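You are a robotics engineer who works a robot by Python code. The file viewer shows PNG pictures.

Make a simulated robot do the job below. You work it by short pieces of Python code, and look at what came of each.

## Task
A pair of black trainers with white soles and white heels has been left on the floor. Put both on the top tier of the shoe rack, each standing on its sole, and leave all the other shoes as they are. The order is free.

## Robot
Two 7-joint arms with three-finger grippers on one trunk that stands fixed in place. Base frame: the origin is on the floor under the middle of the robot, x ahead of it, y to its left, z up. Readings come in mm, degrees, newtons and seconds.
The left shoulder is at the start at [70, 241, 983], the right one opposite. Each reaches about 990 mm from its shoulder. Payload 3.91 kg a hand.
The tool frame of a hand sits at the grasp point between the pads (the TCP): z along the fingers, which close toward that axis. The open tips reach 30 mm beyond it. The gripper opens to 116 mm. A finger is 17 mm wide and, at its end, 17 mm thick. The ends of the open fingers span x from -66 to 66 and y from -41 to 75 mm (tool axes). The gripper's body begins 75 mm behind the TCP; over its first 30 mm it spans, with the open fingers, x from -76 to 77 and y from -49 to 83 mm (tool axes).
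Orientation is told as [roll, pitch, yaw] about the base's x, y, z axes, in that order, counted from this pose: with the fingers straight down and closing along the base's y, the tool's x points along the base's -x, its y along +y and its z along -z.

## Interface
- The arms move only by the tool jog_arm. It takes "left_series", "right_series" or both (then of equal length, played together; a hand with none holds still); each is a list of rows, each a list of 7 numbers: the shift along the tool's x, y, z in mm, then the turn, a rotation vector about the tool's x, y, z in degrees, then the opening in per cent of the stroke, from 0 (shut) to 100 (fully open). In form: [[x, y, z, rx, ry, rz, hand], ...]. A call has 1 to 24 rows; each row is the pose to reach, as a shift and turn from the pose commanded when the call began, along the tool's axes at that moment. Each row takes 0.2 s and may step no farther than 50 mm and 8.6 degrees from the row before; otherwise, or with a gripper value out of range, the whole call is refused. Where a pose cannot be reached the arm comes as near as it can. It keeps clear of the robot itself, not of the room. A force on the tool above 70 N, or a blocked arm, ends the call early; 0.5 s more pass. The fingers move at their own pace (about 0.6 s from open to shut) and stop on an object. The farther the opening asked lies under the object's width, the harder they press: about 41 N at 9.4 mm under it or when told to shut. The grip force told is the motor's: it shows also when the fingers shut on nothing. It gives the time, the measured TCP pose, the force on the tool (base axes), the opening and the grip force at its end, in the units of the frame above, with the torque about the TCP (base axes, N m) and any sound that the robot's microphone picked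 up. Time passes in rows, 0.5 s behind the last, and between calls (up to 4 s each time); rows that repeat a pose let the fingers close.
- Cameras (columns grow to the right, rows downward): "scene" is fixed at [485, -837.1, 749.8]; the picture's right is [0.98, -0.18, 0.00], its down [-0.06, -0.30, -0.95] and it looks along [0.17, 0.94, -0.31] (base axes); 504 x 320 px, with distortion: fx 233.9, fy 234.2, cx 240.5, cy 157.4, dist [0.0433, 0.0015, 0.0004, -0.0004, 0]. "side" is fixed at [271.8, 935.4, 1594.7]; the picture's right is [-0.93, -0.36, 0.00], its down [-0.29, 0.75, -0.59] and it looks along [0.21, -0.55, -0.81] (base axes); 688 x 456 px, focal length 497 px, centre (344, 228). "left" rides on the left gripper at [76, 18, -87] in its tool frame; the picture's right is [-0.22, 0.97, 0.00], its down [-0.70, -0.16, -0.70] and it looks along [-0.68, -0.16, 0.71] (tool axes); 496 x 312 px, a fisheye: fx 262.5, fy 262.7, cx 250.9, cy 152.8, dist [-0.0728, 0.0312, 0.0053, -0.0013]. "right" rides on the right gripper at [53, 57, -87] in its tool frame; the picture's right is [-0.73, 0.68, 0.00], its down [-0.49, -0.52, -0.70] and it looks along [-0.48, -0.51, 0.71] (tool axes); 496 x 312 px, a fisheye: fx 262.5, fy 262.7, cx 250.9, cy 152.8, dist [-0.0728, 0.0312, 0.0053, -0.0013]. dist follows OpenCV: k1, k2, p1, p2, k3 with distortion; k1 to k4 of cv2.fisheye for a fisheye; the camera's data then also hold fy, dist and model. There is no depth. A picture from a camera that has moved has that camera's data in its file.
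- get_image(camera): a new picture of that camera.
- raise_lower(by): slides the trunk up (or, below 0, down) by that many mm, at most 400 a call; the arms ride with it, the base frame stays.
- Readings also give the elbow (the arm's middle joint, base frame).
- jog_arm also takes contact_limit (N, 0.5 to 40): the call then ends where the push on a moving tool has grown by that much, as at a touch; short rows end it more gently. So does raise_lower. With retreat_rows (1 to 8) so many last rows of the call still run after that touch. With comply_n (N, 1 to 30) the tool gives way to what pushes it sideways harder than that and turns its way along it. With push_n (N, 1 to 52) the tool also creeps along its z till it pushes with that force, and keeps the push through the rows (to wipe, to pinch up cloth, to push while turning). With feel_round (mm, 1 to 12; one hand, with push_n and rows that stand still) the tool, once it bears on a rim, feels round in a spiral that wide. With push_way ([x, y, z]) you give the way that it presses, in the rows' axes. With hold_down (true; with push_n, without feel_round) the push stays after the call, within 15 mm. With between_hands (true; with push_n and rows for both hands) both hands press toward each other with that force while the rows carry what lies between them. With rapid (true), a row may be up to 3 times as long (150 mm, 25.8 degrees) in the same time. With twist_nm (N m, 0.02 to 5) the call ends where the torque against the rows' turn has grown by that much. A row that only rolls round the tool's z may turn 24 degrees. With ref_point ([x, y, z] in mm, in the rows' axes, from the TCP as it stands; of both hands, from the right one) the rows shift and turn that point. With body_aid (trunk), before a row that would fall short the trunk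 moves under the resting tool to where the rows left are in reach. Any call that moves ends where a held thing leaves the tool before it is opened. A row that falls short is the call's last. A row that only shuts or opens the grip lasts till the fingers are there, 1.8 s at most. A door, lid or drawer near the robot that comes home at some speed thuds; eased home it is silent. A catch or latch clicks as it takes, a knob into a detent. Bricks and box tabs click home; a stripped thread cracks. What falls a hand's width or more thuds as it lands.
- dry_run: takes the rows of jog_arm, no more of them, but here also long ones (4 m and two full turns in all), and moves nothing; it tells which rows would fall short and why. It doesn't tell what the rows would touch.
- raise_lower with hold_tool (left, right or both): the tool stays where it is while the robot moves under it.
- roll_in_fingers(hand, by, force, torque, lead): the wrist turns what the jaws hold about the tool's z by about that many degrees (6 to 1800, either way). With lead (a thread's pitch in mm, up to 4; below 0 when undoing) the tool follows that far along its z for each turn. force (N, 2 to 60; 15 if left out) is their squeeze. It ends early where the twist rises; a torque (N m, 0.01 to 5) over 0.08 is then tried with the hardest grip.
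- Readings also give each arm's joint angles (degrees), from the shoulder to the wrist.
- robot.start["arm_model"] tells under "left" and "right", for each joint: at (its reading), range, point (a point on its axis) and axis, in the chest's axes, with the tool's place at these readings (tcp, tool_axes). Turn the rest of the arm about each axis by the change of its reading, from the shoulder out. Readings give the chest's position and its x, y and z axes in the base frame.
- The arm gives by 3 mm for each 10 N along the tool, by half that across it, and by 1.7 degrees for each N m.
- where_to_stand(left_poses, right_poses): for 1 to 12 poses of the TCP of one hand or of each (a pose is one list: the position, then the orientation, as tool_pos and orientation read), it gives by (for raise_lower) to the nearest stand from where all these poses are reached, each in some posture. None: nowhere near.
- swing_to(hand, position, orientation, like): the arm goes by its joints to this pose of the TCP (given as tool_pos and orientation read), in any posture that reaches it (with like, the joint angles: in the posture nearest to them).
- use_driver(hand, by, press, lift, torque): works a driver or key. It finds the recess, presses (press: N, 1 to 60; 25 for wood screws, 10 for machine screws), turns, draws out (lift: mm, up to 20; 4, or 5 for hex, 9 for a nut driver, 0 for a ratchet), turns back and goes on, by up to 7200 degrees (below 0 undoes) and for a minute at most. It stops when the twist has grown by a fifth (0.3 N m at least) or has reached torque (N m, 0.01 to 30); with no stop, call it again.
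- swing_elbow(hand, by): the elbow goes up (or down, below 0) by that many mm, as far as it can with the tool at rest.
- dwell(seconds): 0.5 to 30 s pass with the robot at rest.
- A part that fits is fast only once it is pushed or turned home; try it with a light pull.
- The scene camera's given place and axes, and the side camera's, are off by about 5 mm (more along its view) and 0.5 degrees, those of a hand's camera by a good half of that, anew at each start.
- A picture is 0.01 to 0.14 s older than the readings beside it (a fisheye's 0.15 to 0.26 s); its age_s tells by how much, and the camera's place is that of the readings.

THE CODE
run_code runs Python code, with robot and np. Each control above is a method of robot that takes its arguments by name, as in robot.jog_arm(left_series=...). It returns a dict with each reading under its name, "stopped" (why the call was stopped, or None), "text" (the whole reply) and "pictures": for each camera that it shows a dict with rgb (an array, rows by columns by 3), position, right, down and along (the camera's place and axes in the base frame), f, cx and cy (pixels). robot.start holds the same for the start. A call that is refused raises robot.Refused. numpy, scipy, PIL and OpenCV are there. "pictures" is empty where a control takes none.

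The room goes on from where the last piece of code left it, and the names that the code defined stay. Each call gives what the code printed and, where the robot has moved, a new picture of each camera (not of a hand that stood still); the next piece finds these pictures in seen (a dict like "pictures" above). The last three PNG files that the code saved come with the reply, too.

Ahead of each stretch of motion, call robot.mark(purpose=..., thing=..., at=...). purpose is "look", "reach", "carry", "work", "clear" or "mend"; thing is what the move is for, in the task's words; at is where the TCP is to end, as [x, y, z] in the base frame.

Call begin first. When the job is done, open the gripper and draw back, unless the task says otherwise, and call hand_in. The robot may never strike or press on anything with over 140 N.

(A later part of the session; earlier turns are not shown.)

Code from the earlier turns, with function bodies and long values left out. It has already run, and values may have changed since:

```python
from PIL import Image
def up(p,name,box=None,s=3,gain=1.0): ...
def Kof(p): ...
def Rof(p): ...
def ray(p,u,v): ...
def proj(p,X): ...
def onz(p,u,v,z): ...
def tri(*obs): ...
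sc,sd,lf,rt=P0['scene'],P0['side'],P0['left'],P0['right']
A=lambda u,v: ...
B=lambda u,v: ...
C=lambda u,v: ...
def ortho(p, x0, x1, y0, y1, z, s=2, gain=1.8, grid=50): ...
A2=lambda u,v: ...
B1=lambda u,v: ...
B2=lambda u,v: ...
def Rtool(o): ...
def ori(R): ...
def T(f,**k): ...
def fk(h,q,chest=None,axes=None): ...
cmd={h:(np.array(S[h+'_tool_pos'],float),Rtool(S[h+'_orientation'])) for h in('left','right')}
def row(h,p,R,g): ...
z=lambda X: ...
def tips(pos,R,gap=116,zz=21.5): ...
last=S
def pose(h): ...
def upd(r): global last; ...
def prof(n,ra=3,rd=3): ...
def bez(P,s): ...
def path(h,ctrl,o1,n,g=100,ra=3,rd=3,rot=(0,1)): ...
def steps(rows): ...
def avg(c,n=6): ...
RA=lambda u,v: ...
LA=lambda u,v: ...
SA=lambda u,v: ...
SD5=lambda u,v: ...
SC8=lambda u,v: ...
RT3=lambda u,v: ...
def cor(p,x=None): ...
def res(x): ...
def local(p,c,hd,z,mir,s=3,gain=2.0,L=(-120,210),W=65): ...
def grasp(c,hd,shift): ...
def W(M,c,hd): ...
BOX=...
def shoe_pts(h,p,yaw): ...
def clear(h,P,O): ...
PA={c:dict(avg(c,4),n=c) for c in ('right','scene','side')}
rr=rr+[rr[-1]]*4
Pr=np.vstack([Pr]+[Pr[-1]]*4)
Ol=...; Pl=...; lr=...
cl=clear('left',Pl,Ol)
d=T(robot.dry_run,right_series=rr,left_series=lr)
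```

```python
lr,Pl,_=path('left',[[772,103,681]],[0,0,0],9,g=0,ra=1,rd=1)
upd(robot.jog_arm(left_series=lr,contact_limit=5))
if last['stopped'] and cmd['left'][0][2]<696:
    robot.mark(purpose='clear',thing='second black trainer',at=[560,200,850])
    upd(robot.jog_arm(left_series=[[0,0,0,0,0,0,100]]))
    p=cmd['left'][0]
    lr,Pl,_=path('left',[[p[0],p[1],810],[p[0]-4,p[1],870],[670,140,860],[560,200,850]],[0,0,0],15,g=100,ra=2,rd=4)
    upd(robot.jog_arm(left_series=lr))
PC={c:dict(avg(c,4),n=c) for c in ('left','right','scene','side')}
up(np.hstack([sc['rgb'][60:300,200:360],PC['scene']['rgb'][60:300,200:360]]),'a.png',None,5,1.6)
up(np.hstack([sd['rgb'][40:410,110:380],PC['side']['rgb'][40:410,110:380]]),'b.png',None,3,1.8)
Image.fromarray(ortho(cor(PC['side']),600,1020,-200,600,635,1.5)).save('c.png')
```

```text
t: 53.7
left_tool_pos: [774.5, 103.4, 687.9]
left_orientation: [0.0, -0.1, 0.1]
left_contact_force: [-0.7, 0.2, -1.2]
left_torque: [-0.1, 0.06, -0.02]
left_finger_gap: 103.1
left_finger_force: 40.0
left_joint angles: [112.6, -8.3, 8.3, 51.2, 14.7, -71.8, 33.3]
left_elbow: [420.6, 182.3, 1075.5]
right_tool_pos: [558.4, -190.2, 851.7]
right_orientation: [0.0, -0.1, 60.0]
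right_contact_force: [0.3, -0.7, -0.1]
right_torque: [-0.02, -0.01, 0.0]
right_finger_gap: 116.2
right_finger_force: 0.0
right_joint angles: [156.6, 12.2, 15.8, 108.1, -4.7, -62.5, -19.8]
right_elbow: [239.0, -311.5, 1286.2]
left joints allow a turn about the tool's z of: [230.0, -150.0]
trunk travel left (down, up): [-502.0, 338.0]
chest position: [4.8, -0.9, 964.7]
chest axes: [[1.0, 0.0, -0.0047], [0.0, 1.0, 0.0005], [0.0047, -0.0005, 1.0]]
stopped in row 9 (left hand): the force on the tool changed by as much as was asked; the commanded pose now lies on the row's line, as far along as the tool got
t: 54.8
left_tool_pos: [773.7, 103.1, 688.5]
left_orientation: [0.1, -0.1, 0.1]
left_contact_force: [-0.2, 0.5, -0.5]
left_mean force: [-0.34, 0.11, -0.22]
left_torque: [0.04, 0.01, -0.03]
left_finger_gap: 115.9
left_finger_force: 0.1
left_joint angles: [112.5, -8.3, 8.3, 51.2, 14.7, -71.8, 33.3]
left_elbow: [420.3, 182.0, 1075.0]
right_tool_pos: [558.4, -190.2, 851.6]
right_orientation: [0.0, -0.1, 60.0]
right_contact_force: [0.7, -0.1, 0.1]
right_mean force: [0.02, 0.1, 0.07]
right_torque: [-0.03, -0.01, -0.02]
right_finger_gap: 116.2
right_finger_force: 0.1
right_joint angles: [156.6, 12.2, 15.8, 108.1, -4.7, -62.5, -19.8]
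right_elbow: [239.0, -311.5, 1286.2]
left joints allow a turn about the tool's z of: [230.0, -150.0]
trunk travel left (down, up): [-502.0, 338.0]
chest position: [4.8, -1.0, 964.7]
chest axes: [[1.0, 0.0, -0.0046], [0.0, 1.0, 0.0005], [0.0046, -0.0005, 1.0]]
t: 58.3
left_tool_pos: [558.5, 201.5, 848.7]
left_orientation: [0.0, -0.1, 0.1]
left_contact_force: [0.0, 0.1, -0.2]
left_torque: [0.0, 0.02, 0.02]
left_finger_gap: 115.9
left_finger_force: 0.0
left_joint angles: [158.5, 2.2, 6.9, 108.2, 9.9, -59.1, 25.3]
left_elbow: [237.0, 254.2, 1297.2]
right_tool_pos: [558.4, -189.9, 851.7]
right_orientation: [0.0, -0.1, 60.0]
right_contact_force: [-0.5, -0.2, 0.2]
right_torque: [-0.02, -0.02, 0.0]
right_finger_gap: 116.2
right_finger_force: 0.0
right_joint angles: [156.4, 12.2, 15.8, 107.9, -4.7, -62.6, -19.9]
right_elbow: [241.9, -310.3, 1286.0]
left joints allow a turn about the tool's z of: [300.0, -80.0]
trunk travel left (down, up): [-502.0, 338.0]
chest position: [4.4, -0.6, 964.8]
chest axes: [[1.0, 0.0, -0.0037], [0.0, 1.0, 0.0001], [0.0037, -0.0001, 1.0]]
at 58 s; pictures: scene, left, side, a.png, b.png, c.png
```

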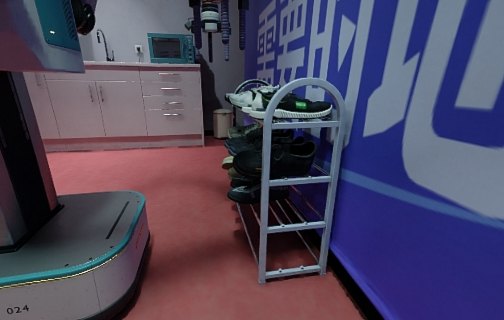

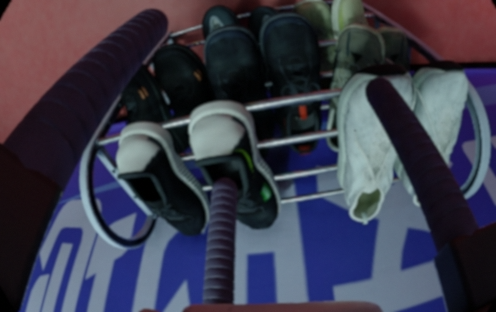

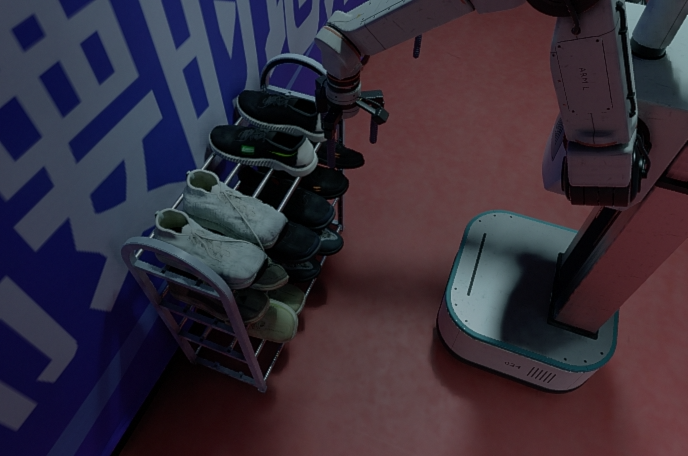

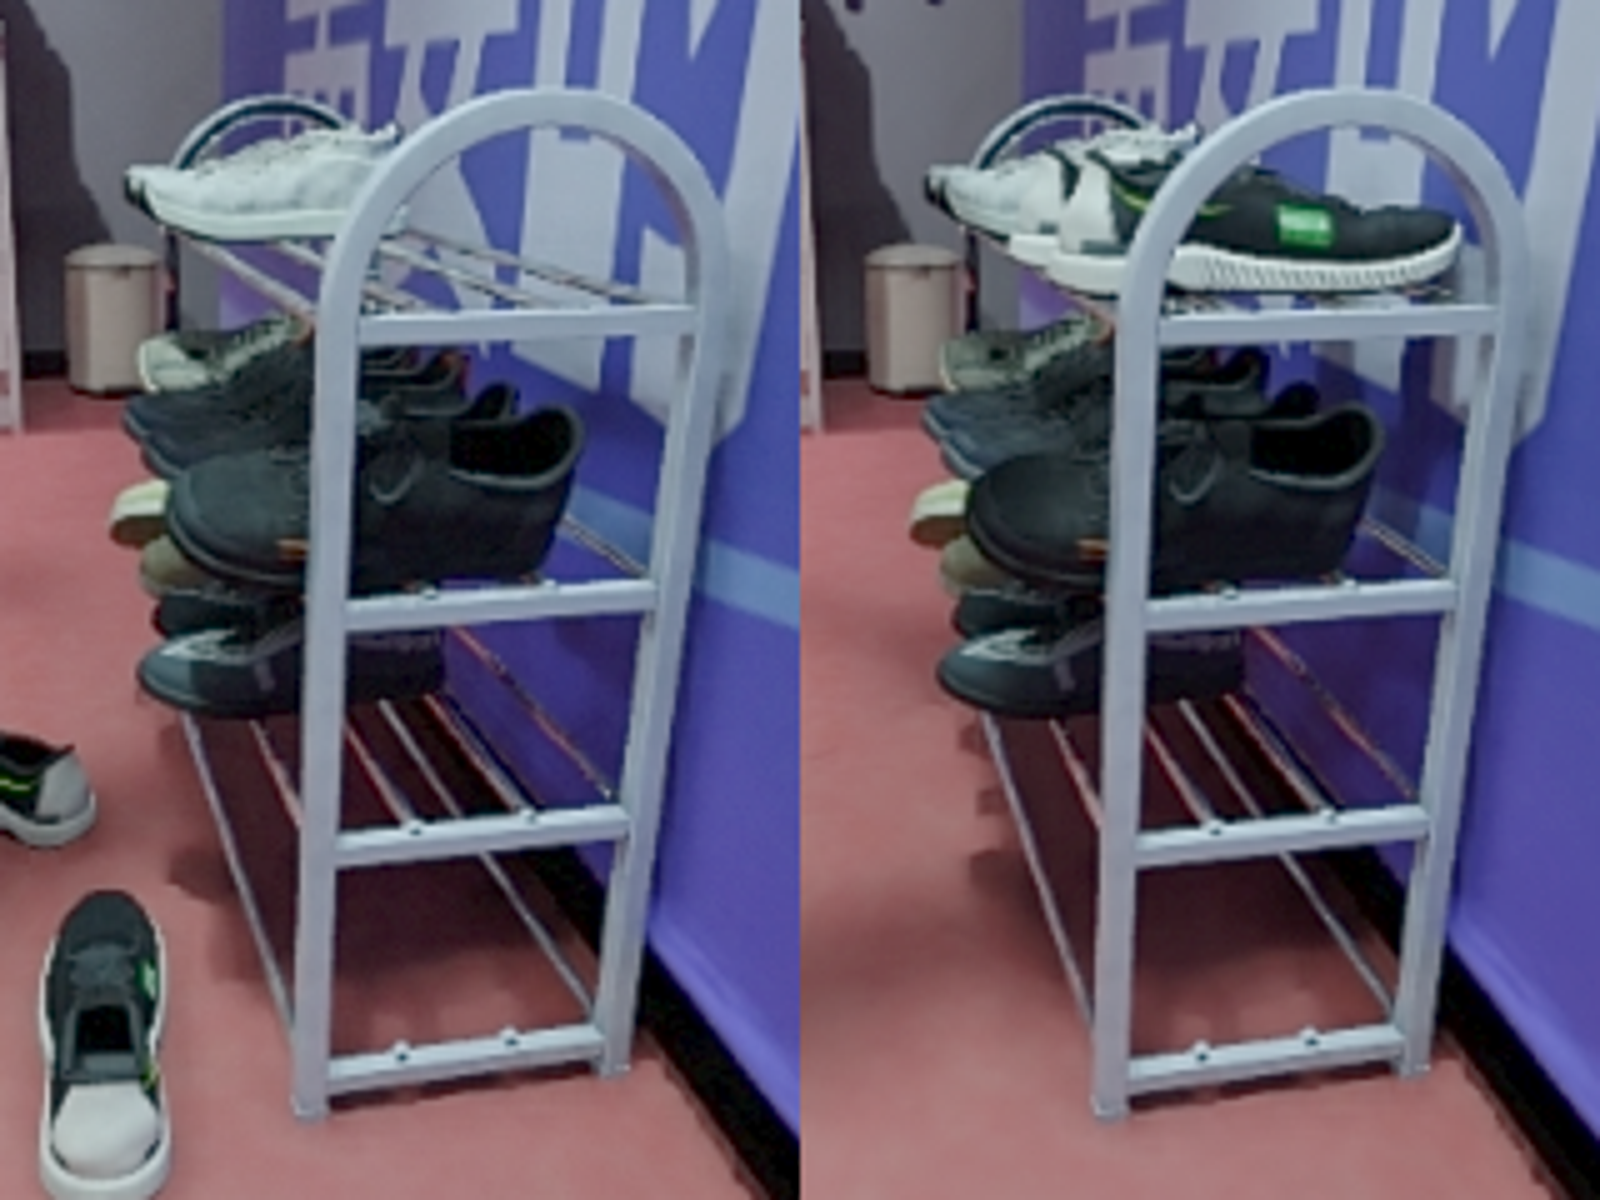

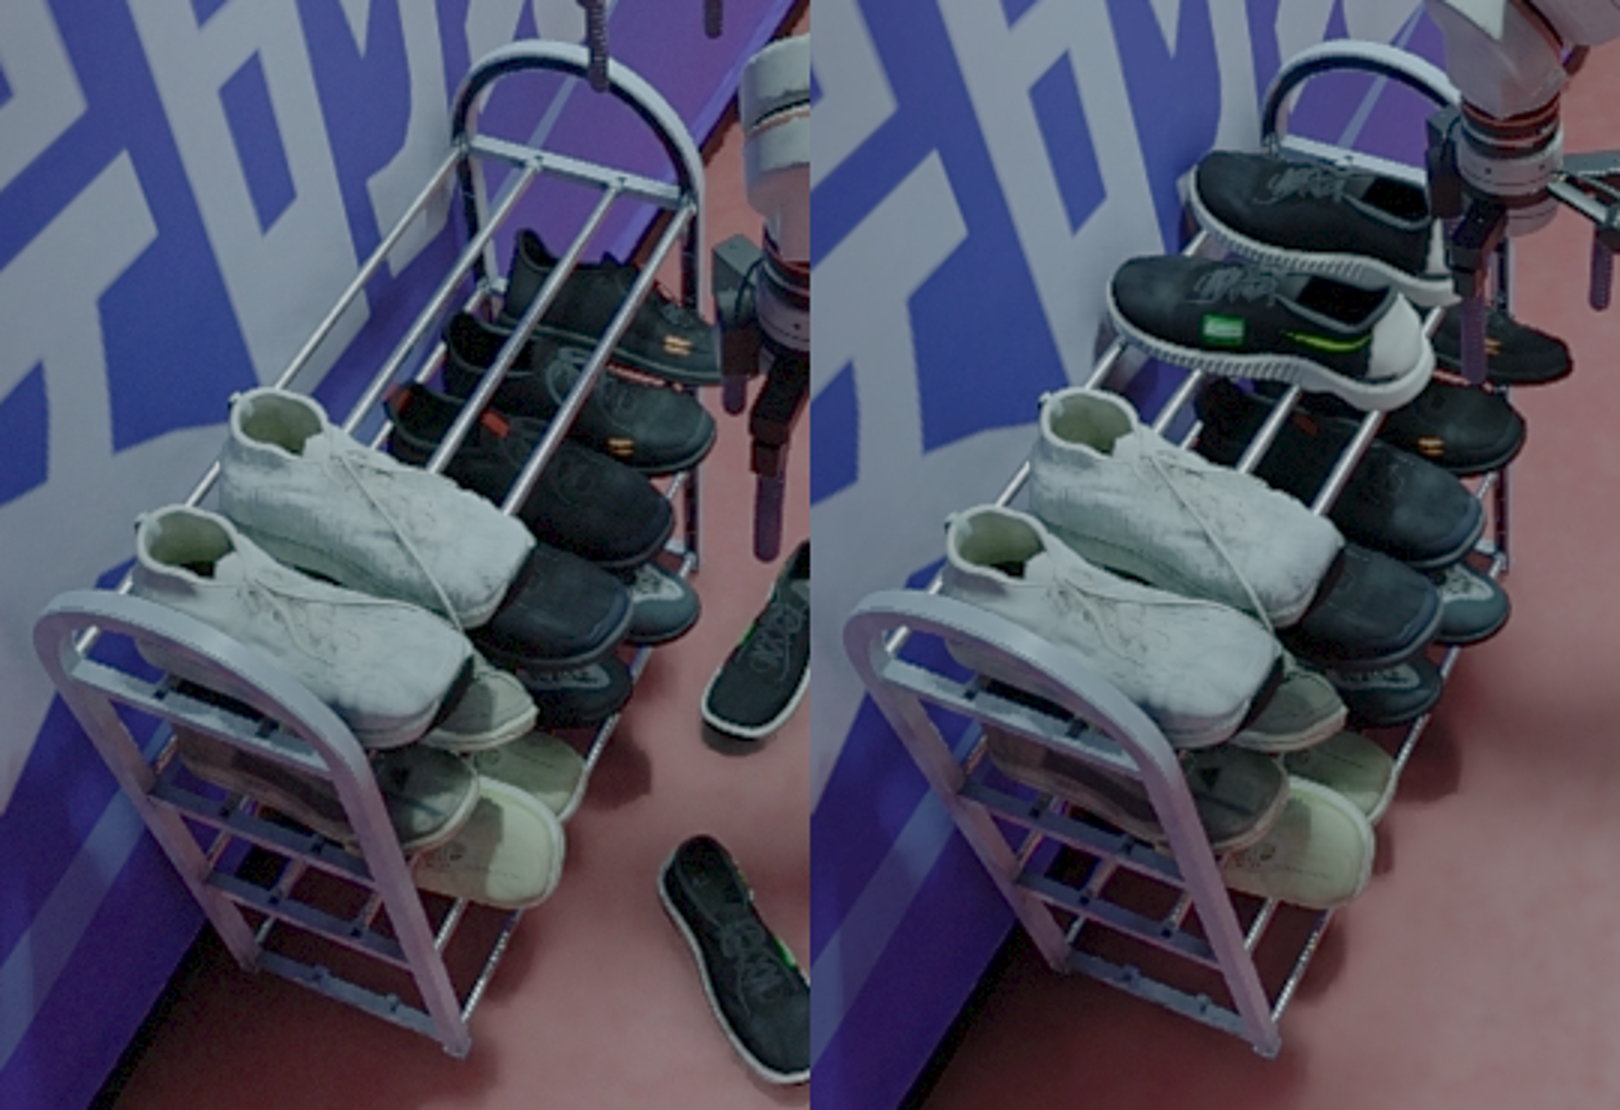

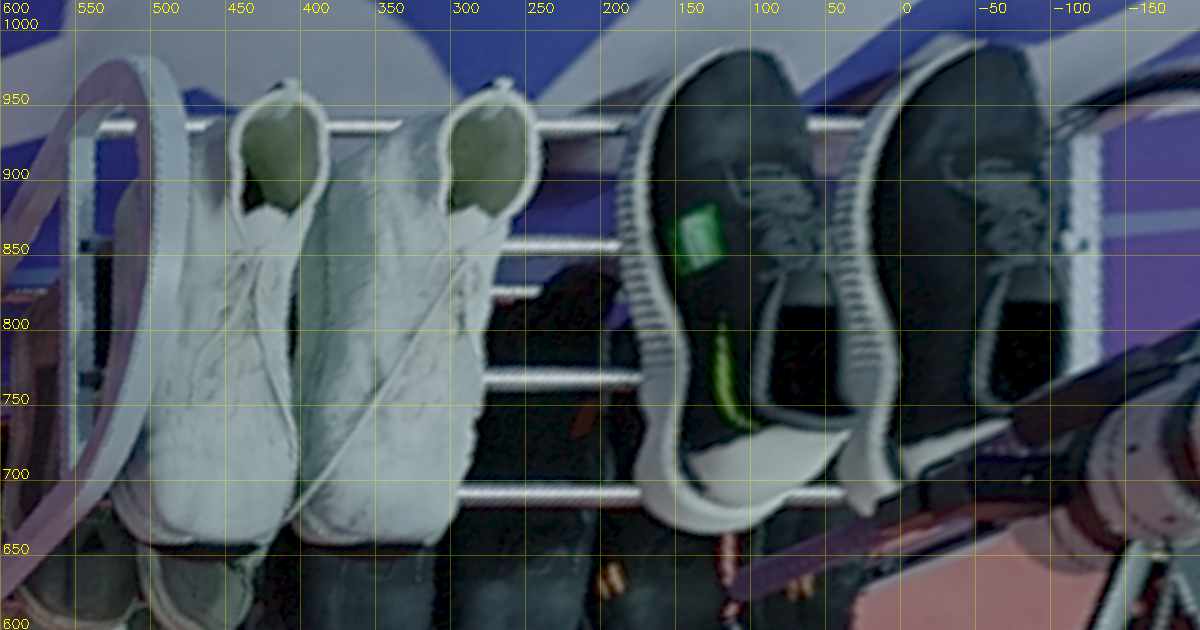

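Request:
hand_in()

```text
Handed in.
```

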